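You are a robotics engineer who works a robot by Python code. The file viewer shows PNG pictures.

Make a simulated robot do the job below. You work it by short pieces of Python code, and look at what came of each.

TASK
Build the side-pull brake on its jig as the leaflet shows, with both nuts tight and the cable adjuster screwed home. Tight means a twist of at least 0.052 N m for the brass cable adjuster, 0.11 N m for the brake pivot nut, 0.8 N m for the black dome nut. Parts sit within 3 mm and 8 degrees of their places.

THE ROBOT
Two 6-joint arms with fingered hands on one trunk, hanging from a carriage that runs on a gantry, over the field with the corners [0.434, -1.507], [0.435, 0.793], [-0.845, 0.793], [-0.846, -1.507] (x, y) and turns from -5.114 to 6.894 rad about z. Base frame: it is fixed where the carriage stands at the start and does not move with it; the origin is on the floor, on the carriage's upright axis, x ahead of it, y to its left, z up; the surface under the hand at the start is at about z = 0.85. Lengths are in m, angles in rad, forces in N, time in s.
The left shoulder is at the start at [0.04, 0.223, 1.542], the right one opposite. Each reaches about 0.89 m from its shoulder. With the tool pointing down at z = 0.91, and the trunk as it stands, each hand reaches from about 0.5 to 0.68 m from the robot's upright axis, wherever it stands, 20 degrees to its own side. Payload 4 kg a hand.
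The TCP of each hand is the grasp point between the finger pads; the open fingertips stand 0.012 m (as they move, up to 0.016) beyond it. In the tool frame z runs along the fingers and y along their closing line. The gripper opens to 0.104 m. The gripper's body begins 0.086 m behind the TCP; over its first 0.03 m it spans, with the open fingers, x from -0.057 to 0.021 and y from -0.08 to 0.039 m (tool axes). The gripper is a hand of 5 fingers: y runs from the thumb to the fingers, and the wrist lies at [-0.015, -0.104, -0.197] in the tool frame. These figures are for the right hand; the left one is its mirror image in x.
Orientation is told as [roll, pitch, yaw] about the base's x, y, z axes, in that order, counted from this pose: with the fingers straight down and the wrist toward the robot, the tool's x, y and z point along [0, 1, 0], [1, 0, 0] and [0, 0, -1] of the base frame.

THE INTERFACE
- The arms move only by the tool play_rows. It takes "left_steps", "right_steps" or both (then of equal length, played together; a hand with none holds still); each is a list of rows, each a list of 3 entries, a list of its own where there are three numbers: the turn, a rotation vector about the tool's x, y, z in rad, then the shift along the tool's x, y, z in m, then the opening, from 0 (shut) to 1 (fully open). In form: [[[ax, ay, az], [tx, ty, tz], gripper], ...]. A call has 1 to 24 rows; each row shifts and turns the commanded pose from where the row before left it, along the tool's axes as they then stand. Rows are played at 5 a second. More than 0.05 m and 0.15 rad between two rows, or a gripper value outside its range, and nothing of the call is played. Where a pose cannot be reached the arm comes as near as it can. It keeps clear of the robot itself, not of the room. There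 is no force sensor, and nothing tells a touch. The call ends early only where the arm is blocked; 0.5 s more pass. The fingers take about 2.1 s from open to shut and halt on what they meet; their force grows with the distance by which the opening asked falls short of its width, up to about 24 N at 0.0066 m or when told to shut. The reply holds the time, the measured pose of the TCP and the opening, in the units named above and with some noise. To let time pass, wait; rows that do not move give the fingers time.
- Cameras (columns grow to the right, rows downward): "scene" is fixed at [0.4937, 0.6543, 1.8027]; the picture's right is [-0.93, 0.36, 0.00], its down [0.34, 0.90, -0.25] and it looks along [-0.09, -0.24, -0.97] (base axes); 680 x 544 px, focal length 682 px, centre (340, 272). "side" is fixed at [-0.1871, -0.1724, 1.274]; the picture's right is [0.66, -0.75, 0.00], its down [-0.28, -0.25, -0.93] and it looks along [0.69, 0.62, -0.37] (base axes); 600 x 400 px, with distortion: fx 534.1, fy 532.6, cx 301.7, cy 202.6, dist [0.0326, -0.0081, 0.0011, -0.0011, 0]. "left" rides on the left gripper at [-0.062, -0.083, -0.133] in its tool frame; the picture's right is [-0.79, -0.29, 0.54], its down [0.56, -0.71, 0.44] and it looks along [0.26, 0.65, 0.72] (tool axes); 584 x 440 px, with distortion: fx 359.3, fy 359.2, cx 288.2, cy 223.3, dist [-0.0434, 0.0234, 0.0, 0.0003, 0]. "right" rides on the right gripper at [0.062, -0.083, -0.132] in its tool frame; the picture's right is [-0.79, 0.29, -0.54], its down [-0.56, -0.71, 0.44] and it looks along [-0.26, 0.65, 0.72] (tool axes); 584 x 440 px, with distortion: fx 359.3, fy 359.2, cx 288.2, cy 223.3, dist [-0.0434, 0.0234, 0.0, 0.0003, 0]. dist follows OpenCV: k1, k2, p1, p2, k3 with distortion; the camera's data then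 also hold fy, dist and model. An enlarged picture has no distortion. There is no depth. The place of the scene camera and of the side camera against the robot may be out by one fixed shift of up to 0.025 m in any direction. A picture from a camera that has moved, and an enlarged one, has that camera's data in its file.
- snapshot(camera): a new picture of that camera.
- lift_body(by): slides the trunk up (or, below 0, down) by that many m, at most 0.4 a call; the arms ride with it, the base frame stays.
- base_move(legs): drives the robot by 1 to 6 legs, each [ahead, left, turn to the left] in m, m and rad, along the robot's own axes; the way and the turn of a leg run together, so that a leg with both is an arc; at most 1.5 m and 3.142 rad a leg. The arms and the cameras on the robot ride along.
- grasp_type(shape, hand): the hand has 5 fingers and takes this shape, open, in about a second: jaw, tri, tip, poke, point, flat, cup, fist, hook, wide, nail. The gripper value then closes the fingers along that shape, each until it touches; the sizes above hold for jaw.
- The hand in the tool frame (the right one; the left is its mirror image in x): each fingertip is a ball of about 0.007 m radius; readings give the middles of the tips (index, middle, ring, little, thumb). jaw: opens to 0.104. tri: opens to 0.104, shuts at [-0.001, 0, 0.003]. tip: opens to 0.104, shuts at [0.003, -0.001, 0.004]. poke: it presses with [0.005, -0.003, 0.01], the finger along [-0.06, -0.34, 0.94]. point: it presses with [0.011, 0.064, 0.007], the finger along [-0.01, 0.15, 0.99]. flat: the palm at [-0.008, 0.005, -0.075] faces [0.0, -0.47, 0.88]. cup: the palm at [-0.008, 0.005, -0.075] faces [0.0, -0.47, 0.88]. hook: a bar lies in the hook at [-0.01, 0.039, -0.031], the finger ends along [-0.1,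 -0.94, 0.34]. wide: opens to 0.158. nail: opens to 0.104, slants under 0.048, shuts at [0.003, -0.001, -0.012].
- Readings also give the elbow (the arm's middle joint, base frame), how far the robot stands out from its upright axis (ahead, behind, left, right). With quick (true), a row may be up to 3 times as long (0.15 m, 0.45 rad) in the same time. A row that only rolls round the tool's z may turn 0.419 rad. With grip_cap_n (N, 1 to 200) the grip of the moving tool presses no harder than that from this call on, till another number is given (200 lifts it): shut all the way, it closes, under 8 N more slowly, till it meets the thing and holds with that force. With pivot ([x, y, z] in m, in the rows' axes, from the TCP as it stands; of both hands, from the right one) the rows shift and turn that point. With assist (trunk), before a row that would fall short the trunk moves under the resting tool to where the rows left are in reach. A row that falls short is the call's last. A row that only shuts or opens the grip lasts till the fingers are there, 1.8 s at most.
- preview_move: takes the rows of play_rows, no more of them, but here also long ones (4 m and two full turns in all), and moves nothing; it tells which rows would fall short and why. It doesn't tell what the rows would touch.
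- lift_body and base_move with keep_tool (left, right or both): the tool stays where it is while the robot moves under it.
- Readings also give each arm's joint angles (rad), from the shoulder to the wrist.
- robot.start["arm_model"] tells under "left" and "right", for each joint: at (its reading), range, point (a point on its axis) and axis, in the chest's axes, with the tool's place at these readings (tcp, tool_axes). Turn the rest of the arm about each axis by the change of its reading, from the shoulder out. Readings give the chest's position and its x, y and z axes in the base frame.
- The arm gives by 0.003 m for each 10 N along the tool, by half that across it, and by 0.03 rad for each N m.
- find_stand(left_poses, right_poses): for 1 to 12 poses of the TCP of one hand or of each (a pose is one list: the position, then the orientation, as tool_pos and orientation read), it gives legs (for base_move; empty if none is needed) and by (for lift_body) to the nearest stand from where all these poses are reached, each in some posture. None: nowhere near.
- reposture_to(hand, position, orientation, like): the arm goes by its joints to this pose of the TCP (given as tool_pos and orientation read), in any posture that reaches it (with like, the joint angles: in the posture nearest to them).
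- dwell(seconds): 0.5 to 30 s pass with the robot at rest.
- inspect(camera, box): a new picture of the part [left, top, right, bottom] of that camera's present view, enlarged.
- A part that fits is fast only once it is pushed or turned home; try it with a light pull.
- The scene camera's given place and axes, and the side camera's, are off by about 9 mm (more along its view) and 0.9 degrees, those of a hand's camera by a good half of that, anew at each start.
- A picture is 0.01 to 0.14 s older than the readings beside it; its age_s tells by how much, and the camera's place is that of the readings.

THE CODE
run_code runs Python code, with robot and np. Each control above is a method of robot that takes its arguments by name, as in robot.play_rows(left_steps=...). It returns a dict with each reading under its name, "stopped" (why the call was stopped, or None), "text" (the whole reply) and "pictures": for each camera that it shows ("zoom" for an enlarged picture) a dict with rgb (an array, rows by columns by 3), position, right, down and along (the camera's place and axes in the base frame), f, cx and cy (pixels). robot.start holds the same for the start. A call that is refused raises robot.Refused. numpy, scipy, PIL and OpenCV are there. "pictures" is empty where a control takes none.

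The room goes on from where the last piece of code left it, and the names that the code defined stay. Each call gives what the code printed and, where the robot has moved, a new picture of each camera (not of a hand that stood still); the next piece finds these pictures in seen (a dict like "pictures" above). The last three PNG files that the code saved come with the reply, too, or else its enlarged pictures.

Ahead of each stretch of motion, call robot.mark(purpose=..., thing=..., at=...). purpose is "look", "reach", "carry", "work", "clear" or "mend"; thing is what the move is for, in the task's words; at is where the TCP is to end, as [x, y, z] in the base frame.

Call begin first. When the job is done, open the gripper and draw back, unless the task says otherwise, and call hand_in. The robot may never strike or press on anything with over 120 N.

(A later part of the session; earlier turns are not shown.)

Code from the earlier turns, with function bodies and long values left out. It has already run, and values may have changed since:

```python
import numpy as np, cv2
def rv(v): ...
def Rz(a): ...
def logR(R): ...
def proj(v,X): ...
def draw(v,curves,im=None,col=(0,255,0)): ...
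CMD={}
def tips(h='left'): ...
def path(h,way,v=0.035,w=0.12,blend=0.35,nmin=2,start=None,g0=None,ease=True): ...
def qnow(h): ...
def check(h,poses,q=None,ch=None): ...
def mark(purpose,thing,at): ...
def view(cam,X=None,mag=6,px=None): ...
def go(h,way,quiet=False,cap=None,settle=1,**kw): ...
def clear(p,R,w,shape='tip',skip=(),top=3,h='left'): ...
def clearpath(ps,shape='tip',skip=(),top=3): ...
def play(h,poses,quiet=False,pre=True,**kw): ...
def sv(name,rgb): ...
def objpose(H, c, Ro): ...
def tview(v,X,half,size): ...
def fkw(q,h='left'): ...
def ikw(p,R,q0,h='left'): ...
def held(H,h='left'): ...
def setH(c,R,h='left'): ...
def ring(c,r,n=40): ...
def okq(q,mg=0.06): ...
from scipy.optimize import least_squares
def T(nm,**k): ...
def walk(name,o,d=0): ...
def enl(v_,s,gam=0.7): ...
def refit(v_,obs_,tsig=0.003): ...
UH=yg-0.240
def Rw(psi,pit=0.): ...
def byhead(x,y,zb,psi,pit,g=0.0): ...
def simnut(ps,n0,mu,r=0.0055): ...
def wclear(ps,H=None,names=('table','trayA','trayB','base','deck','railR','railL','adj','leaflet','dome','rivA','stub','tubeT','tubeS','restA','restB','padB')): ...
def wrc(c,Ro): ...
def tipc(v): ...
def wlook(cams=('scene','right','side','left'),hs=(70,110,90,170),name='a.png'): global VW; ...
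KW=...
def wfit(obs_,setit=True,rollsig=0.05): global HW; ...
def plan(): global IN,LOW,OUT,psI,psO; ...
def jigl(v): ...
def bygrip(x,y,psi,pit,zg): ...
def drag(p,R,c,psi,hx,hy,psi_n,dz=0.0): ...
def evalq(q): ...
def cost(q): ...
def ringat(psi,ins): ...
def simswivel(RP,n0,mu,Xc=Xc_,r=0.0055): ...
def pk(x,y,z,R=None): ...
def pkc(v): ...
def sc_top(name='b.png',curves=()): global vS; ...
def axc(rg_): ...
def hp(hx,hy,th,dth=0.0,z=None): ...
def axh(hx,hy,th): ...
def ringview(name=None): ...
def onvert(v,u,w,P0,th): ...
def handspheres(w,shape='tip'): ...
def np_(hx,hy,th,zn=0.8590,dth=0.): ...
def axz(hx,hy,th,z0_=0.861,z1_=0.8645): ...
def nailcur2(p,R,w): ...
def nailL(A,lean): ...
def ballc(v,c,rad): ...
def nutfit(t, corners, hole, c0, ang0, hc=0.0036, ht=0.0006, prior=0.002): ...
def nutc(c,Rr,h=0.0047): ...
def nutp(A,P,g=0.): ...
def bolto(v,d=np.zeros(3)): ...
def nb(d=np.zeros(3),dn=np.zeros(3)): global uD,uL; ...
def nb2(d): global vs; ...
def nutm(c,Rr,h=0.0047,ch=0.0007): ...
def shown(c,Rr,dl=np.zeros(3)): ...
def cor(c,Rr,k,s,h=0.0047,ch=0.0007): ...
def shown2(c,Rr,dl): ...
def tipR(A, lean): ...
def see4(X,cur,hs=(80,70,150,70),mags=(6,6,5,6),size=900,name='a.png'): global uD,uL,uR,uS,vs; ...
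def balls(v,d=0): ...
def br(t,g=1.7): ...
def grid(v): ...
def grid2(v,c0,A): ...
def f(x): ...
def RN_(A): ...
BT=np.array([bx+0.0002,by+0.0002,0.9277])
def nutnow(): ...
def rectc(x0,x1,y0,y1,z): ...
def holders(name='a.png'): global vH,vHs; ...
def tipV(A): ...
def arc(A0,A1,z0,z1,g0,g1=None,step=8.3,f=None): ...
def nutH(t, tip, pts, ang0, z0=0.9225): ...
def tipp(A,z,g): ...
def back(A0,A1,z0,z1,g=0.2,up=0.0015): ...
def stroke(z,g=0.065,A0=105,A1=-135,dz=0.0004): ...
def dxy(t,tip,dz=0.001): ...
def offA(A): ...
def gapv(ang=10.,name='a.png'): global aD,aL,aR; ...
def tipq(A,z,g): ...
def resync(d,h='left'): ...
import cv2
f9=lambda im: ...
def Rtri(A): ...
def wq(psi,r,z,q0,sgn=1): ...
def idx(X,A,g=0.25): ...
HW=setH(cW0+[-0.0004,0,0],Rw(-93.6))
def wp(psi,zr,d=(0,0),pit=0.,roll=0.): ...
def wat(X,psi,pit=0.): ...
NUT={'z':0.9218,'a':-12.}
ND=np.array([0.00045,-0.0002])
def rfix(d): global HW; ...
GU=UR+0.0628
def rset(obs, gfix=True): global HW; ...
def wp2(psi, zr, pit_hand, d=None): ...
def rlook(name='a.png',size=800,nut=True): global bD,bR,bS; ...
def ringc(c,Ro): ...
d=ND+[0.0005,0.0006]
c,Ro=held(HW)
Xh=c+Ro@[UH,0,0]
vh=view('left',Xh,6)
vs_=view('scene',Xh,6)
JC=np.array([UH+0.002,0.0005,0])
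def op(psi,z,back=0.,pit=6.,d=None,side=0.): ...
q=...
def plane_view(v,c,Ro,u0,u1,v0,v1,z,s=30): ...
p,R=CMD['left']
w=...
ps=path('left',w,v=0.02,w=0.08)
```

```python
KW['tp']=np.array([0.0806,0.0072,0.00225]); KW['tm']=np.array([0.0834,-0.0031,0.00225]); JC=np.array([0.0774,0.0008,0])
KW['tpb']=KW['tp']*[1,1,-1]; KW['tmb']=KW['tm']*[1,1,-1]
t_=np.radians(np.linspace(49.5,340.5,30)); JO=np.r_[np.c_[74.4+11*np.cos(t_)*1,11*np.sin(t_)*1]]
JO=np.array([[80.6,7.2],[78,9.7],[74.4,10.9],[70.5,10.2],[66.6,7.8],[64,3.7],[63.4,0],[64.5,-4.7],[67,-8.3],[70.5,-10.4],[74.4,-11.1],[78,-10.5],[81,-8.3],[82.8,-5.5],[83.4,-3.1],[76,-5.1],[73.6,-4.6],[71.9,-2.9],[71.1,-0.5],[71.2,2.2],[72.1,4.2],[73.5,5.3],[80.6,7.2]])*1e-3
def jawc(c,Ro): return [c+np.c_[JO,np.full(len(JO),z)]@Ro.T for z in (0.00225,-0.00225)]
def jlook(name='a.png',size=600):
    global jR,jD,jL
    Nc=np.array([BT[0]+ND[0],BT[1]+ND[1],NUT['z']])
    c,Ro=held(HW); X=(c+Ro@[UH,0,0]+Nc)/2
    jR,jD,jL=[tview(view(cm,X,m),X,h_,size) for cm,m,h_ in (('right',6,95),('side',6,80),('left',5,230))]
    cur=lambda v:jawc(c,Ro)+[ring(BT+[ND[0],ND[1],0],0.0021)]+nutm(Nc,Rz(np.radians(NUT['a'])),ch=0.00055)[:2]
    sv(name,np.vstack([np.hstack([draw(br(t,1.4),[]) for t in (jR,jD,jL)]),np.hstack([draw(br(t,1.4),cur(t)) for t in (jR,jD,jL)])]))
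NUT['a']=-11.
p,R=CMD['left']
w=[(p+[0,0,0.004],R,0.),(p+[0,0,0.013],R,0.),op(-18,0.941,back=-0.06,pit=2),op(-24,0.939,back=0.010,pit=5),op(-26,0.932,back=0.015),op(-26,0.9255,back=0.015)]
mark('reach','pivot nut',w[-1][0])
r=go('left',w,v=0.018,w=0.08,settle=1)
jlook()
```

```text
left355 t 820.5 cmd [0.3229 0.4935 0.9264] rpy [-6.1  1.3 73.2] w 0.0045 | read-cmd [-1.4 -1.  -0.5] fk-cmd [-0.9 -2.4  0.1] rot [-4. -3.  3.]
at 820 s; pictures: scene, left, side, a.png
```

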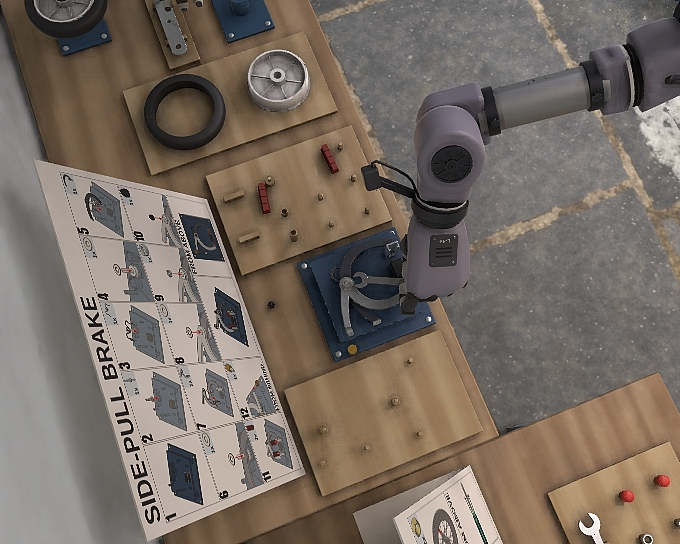

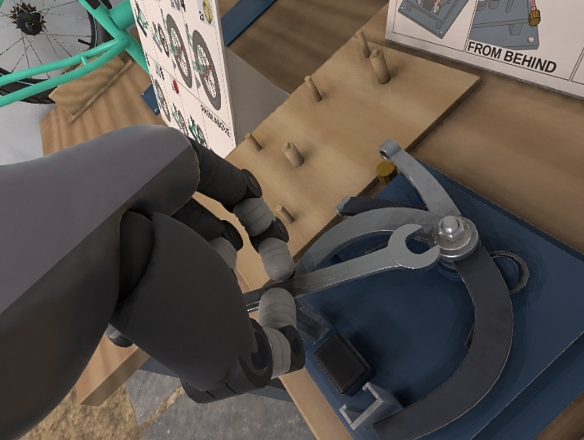

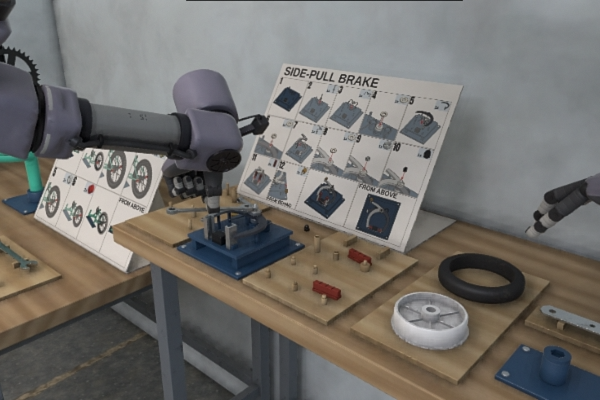

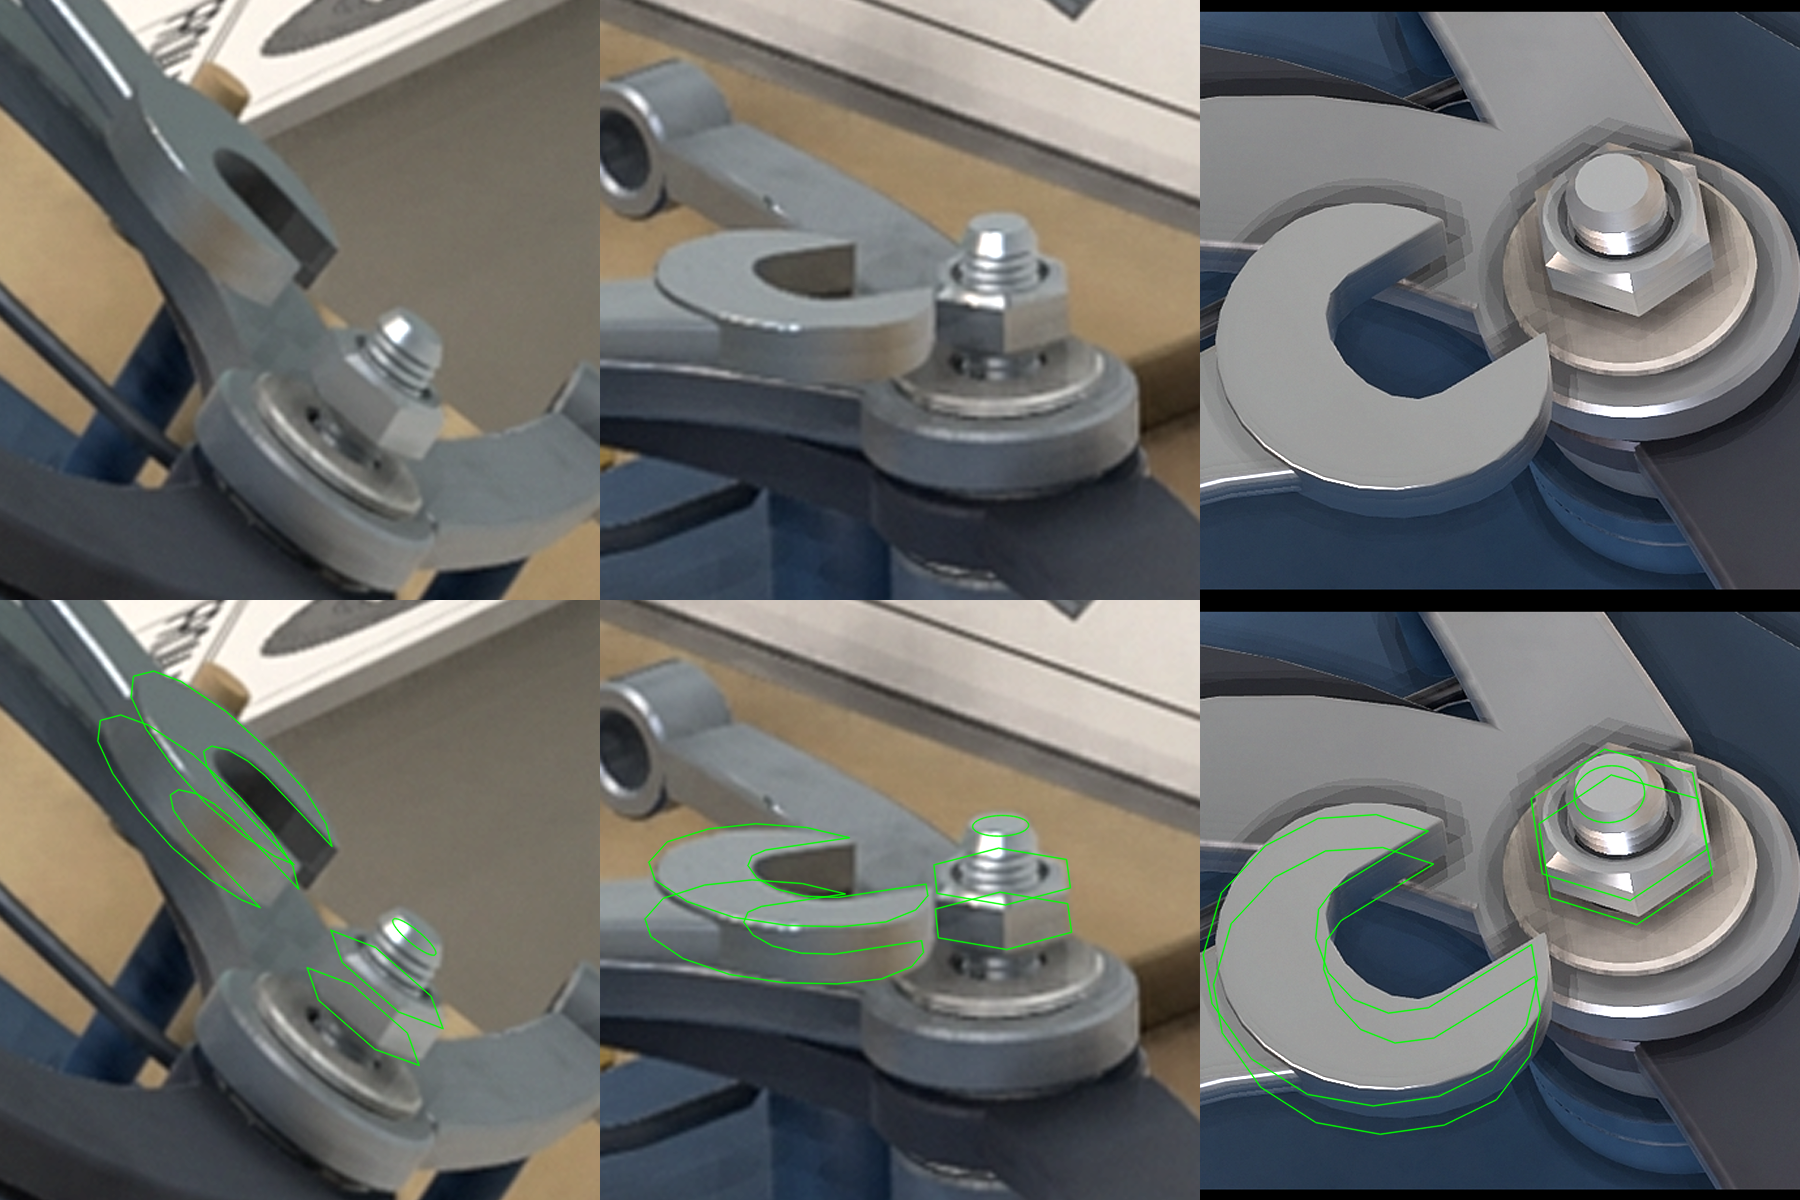

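```python
def jset(obs,roll=False):
    global HW
    c0,R0_=held(HW); G=c0+R0_@[GU,0,0]
    def pose(x):
        Ro=R0_@rv(np.array([x[3],x[0],x[1]])); return G+Ro@[x[2]-GU,0,0],Ro
    def f(x):
        c,Ro=pose(x); return np.r_[np.concatenate([np.array(proj(v,c+Ro@KW[k]))-[u,w] for v,u,w,k in obs]),x[3]*(20 if roll else 1e4)]
    s=least_squares(f,np.zeros(4),x_scale=[.02,.02,.001,.02]); c,Ro=pose(s.x); HW=setH(c,Ro)
    print('res',s.fun.round(1),'dpitch,dyaw,droll',np.degrees(s.x[[0,1,3]]).round(1),'slide',round(s.x[2]*1e3,2),'JC',(c+Ro@JC).round(4),'pitch',np.degrees(-np.arcsin(Ro[2,0])).round(1),'psi',np.degrees(np.arctan2(Ro[1,0],Ro[0,0])).round(1))
jset([(jR,337,246,'tp'),(jR,298,263,'tm'),(jD,256,243,'tp'),(jD,335,290,'tm'),(jL,241,227,'tp'),(jL,341,341,'tm')],roll=True)
w=[op(-26,0.9218,back=0.0105),op(-26,0.9216,back=0.005),op(-26,0.9216,back=0.0003)]
mark('work','pivot nut',w[-1][0])
r=go('left',w,v=0.003,settle=1)
jlook()
```

```text
res [-1.8  4.7 -1.2  5.3  1.4 -5.9 -1.4 -6.5 -3.5  2.9  0.1  2.8 -0. ] dpitch,dyaw,droll [-0.1 -0.2 -0. ] slide 0.56 JC [0.3811 0.4648 0.9255] pitch 5.9 psi -26.2
left356 t 822.3 cmd [0.3368 0.491  0.9226] rpy [-6.1  1.2 73.4] w 0.0045 | read-cmd [ 0.   0.3 -1.5] fk-cmd [ 0.1 -2.7 -0.8] rot [-3. -4.  3.]
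at 822 s; pictures: scene, left, side, a.png
```

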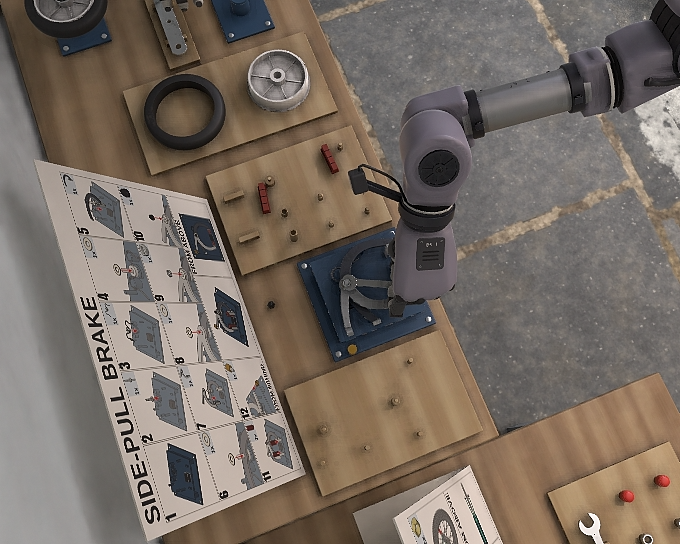

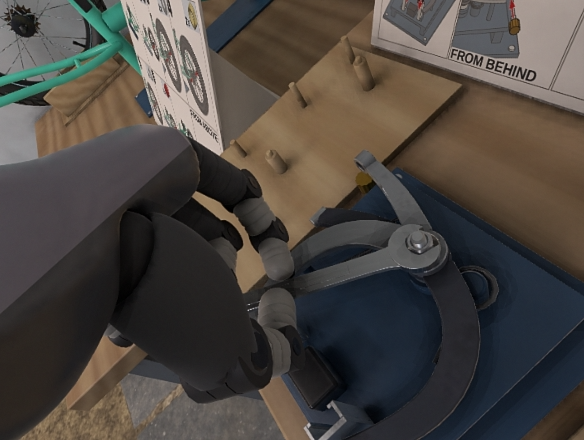

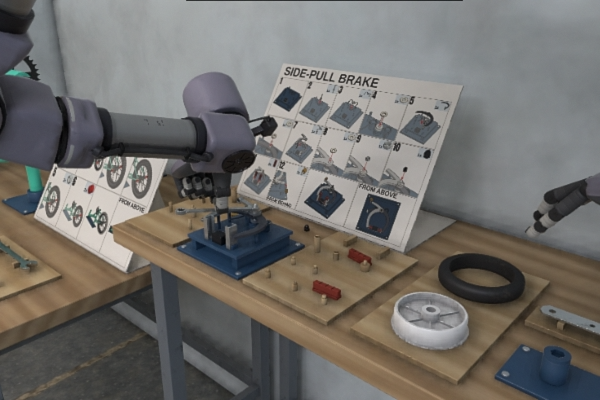

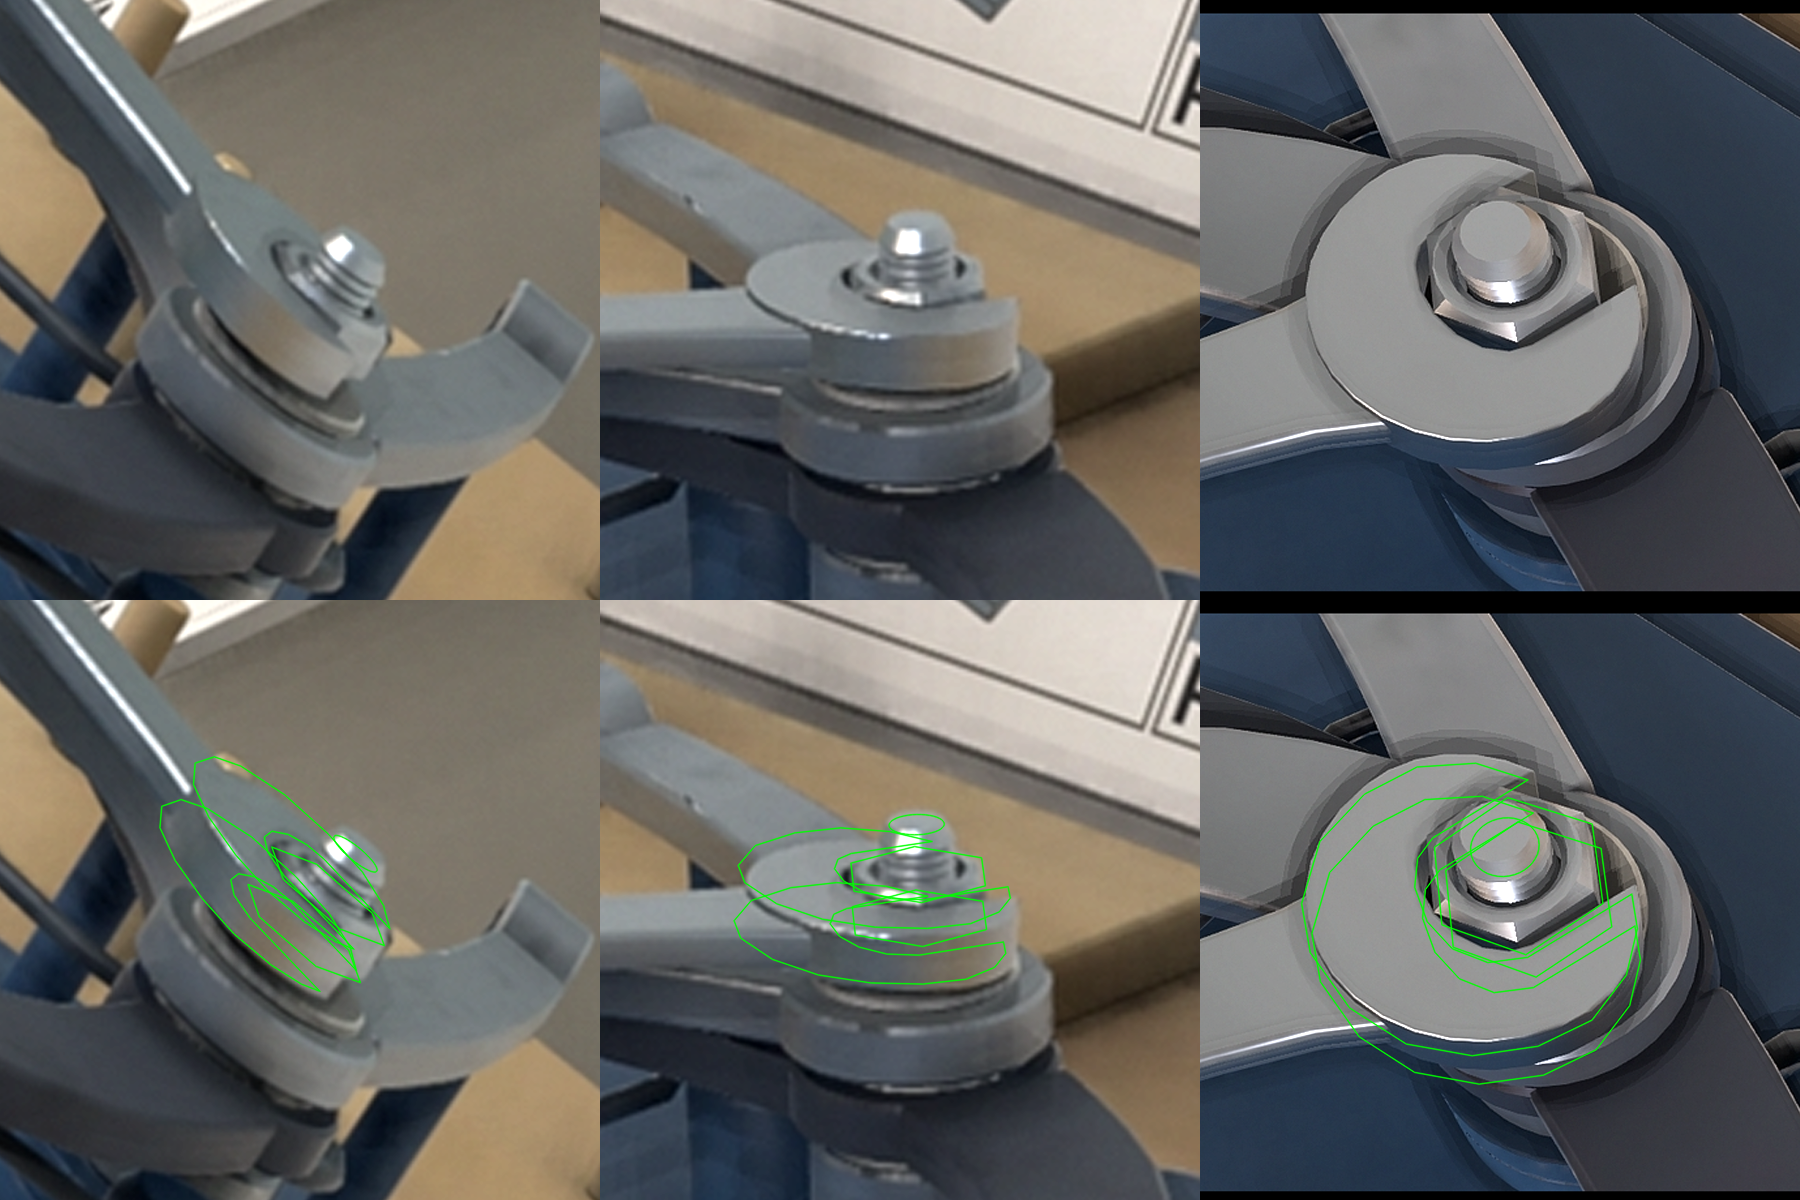

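```python
def oarc(a0,a1,z0,z1,back=0.0008,step=6.,**k):
    n=int(np.ceil(abs(a1-a0)/step))+1
    kk=np.minimum(np.minimum(np.arange(1,n+1),np.arange(n,0,-1))/2.,1); s=np.cumsum(kk)/kk.sum()
    return [op(a0+(a1-a0)*t,z0+(z1-z0)*t,back=back,**k) for t in s]
ps=oarc(-26,-116,0.9216,0.9216,step=5)
assert check('left',ps) is not None
r=play('left',ps+[ps[-1]])
NUT['a']-=87; NUT['z']-=0.00024
print(tips('left')[[0,4]].round(4))
jlook()
```

```text
left357 t 826.4 cmd [0.4241 0.5215 0.9226] rpy [ -6.    0.9 -16.4] w 0.0044 | read-cmd [ 0.1 -1.6 -1.3] fk-cmd [ 0.6 -2.2  0.2] rot [-3. -3.  7.] 
[[-0.007   0.0074 -0.0123]
 [-0.0012 -0.0113 -0.0129]]
at 826 s; pictures: scene, left, side, a.png
```

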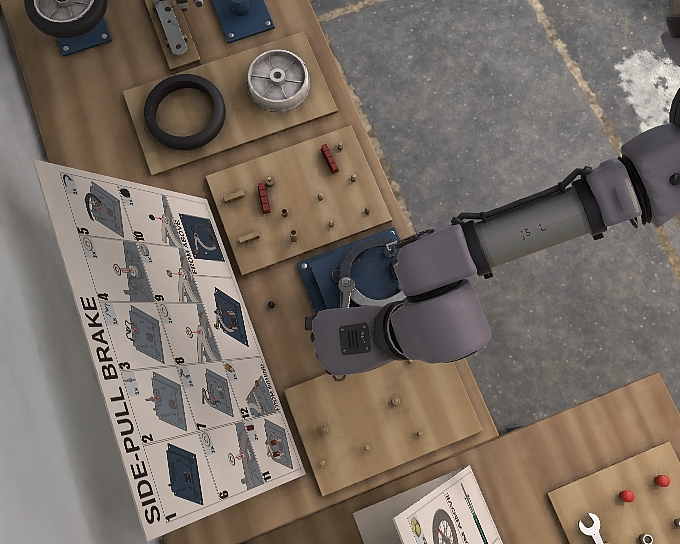

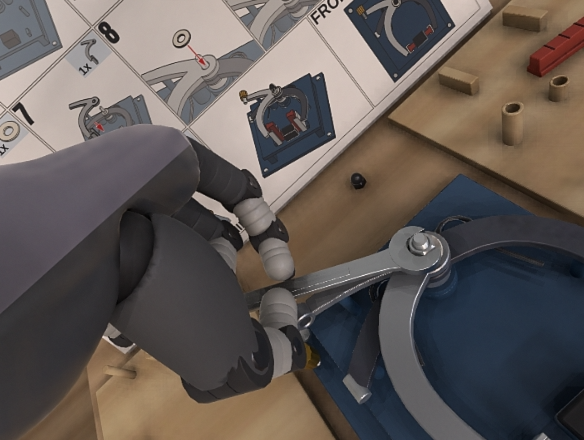

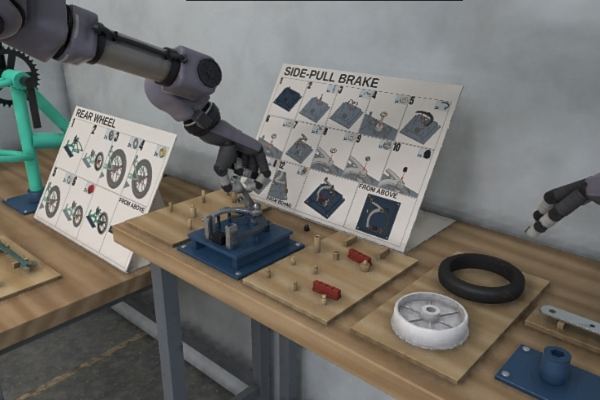

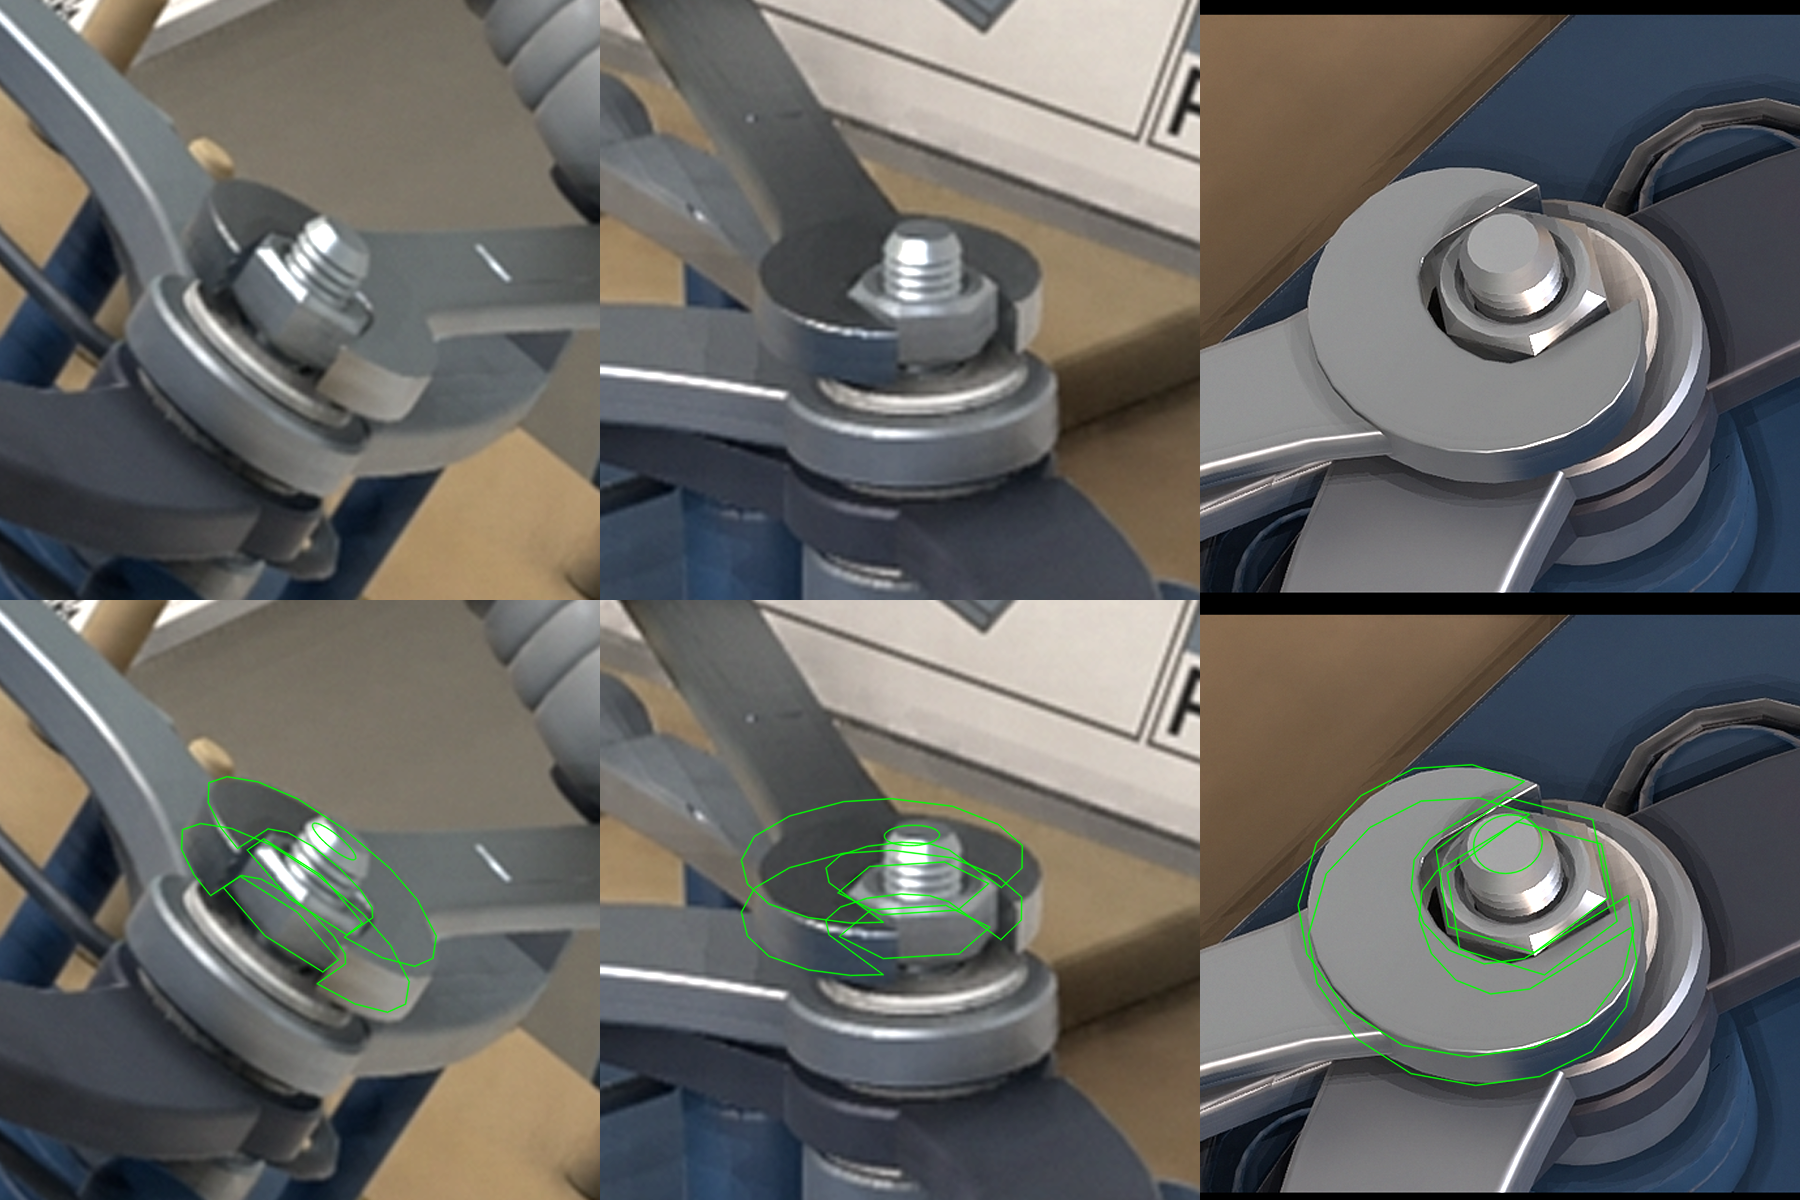

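```python
qa=np.array([-0.17,0.12,1.79,-0.43,-1.97,2.26]); qb=np.array([0.29,0.52,1.29,1.06,-1.93,-1.86])
for pit in (0,3,6,9,12):
    out=[]
    for psi,q0,bk in ((34,qa,0),(34,qa,0.012),(-212,qb,0),(-212,qb,0.012)):
        p,R,g=op(psi,0.921,back=bk,pit=pit); q=ikw(p,R,q0); e=np.linalg.norm(logR(fkw(q)[1].T@R)); out.append((round(q[4],3),round(q[1],2),round(e,3)))
    print(pit,out)
```

```text
0 [(np.float64(-1.852), np.float64(0.09), np.float64(0.0)), (np.float64(-1.847), np.float64(0.06), np.float64(0.0)), (np.float64(-2.007), np.float64(0.42), np.float64(0.04)), (np.float64(-2.007), np.float64(0.4), np.float64(0.034))]
3 [(np.float64(-1.908), np.float64(0.1), np.float64(0.0)), (np.float64(-1.905), np.float64(0.08), np.float64(0.0)), (np.float64(-2.007), np.float64(0.45), np.float64(0.019)), (np.float64(-2.007), np.float64(0.43), np.float64(0.018))]
6 [(np.float64(-1.963), np.float64(0.12), np.float64(0.0)), (np.float64(-1.962), np.float64(0.09), np.float64(0.0)), (np.float64(-1.999), np.float64(0.48), np.float64(0.0)), (np.float64(-2.002), np.float64(0.46), np.float64(0.0))]
9 [(np.float64(-2.007), np.float64(0.13), np.float64(0.009)), (np.float64(-2.007), np.float64(0.11), np.float64(0.009)), (np.float64(-1.967), np.float64(0.51), np.float64(0.0)), (np.float64(-1.974), np.float64(0.49), np.float64(0.0))]
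12 [(np.float64(-2.007), np.float64(0.15), np.float64(0.061)), (np.float64(-2.007), np.float64(0.12), np.float64(0.062)), (np.float64(-1.93), np.float64(0.55), np.float64(0.0)), (np.float64(-1.94), np.float64(0.52), np.float64(0.0))]
at 826 s; pictures: none, as the robot has not moved
```

```python
def pitf(psi): return float(np.interp(psi,[-212,-120,34],[9,6,4.5]))
def op(psi,z,back=0.,pit=None,d=None,side=0.):
    d=ND if d is None else d; pit=pitf(psi) if pit is None else pit
    Ro=Rw(psi,pit); f=np.radians(psi+15); e=np.array([np.cos(f),np.sin(f),0]); n=np.array([-e[1],e[0],0])
    X=np.array([BT[0]+d[0],BT[1]+d[1],z])-back*e+side*n
    p,R=objpose(HW,X-Ro@JC,Ro); return (p,R,0.0)
ps=oarc(-116,-212,0.9216,0.9215,step=6)
ps+=[op(-211,0.9215,back=0.0012),op(-209.5,0.9216,back=0.003),op(-209,0.9218,back=0.007),op(-209,0.922,back=0.011),op(-209,0.9222,back=0.0135)]
assert check('left',ps) is not None
r=play('left',ps+[ps[-1]])
NUT['a']=-212+15+7; NUT['z']=0.9218-0.0005
jlook()
```

```text
left358 t 831.1 cmd [0.4651 0.4277 0.9265] rpy [  -2.7    0.3 -109.4] w 0.0043 | read-cmd [-0.5 -1.  -1.1] fk-cmd [-0.1 -1.9  0.1] rot [-7. -2.  6.]
at 831 s; pictures: scene, left, side, a.png
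```

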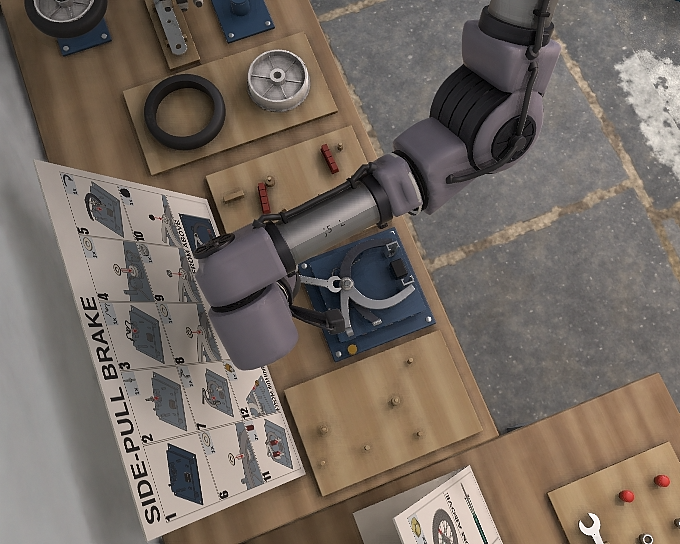

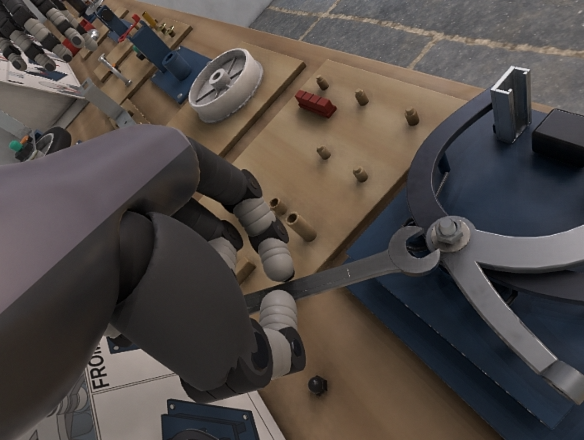

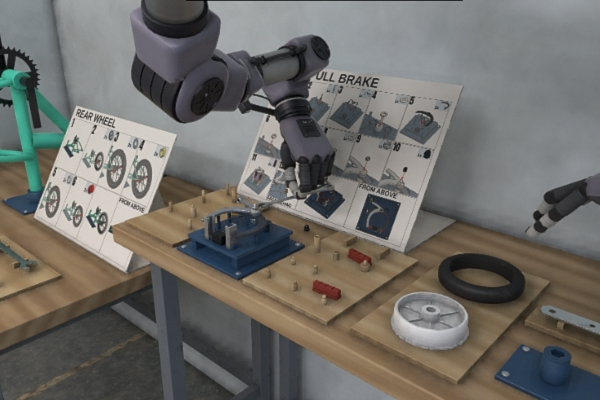

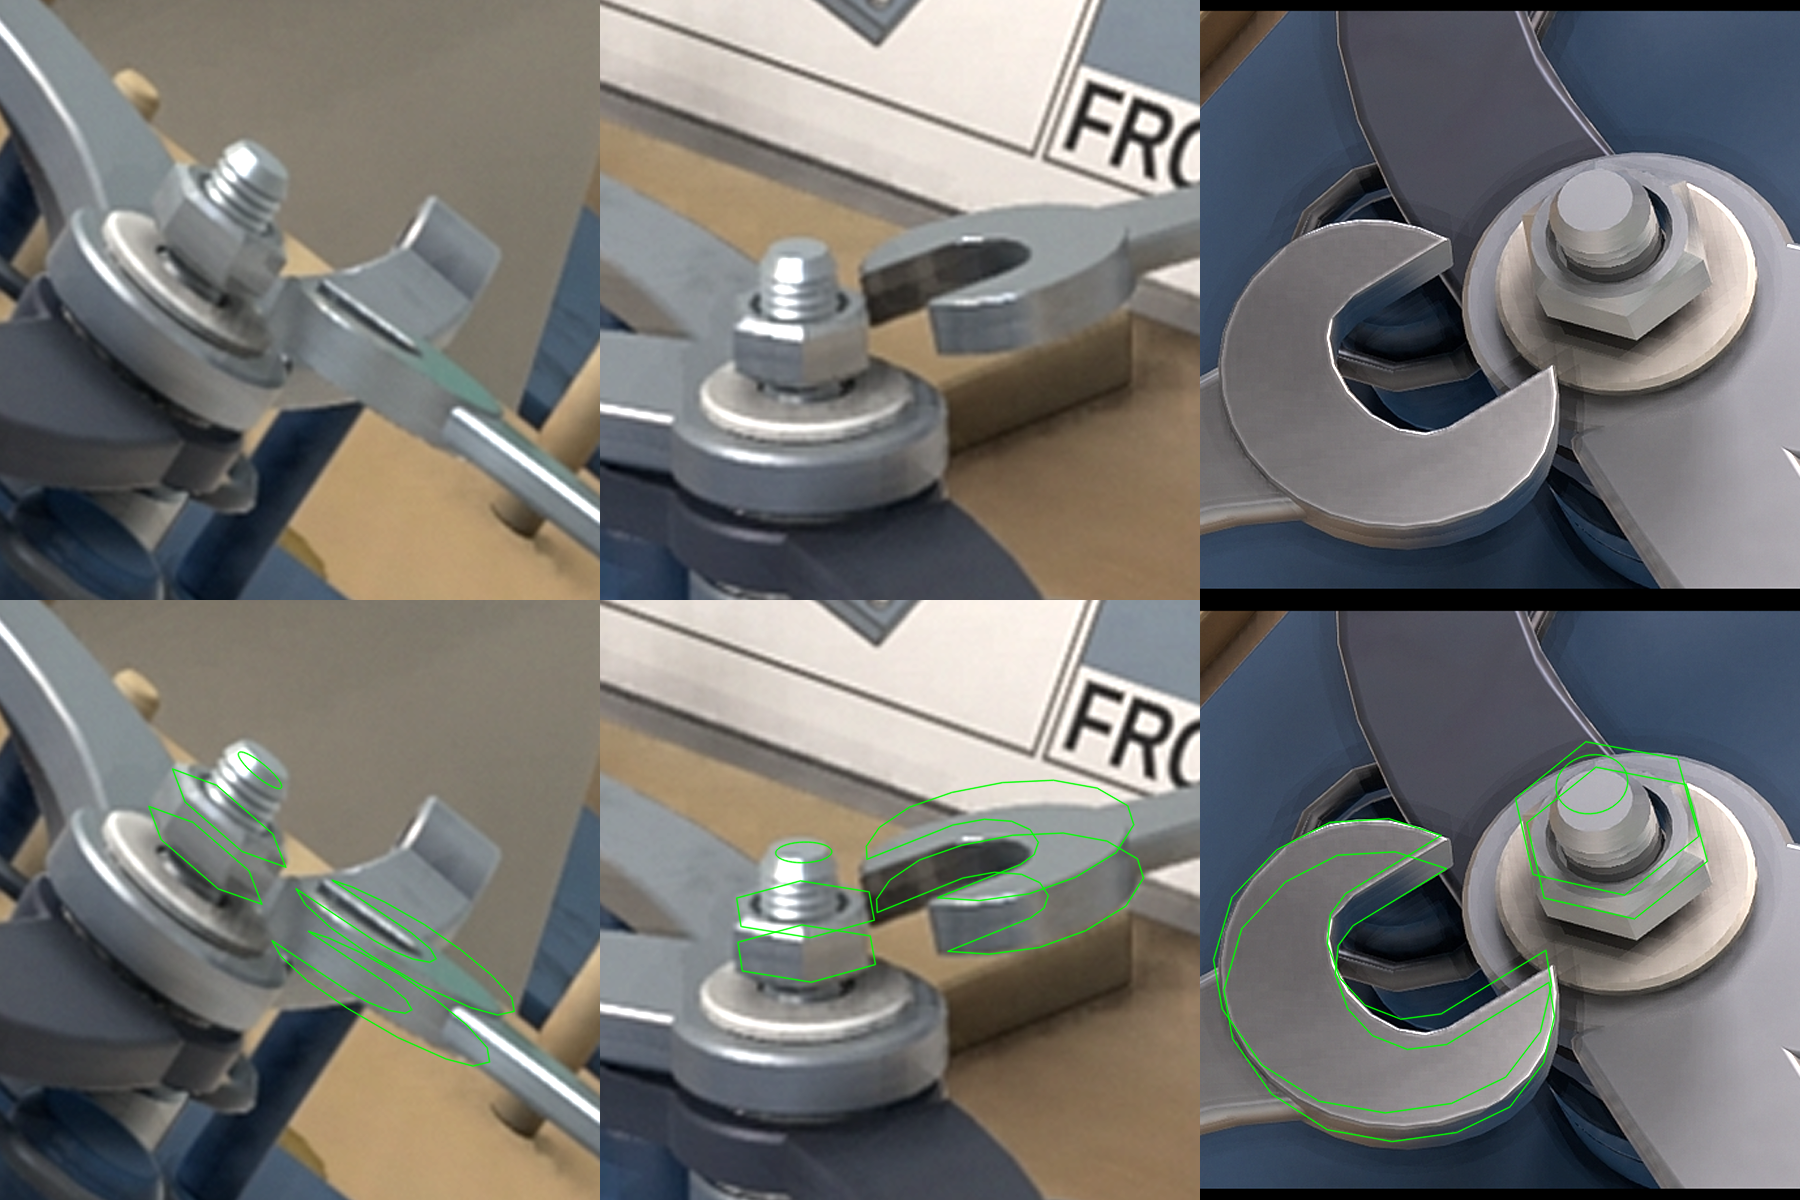

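```python
ps=oarc(-209,33,0.9228,0.9222,back=0.0135,step=8.2)
assert check('left',ps) is not None
print(wclear(ps,names=('leaflet','hD','hL','hub','eye','lt3','lt4','lt5','lev')),clearpath(ps,'nail',skip=('wrench','ring'),top=2))
mark('work','pivot nut',ps[-1][0])
r=play('left',ps+[ps[-1]])
NUT['a']=-12.
jlook()
```

```text
[(3.5, 'lev', 18), (4.3, 'hub', 28), (4.5, 'hD', 28), (5.0, 'hL', 23), (6.5, 'lt3', 18), (7.4, 'lt4', 19)] [(4.6, 'thumb', 'hD', 27), (5.1, 'thumb', 'hL', 22)]
left360 t 838.2 cmd [0.3319 0.4171 0.9215] rpy [ -7.3   1.3 132.4] w 0.0043 | read-cmd [-1.9 -2.3 -1.1] fk-cmd [-0.8 -4.1 -0.9] rot [1. 0. 3.]
at 838 s; pictures: scene, left, side, a.png
```

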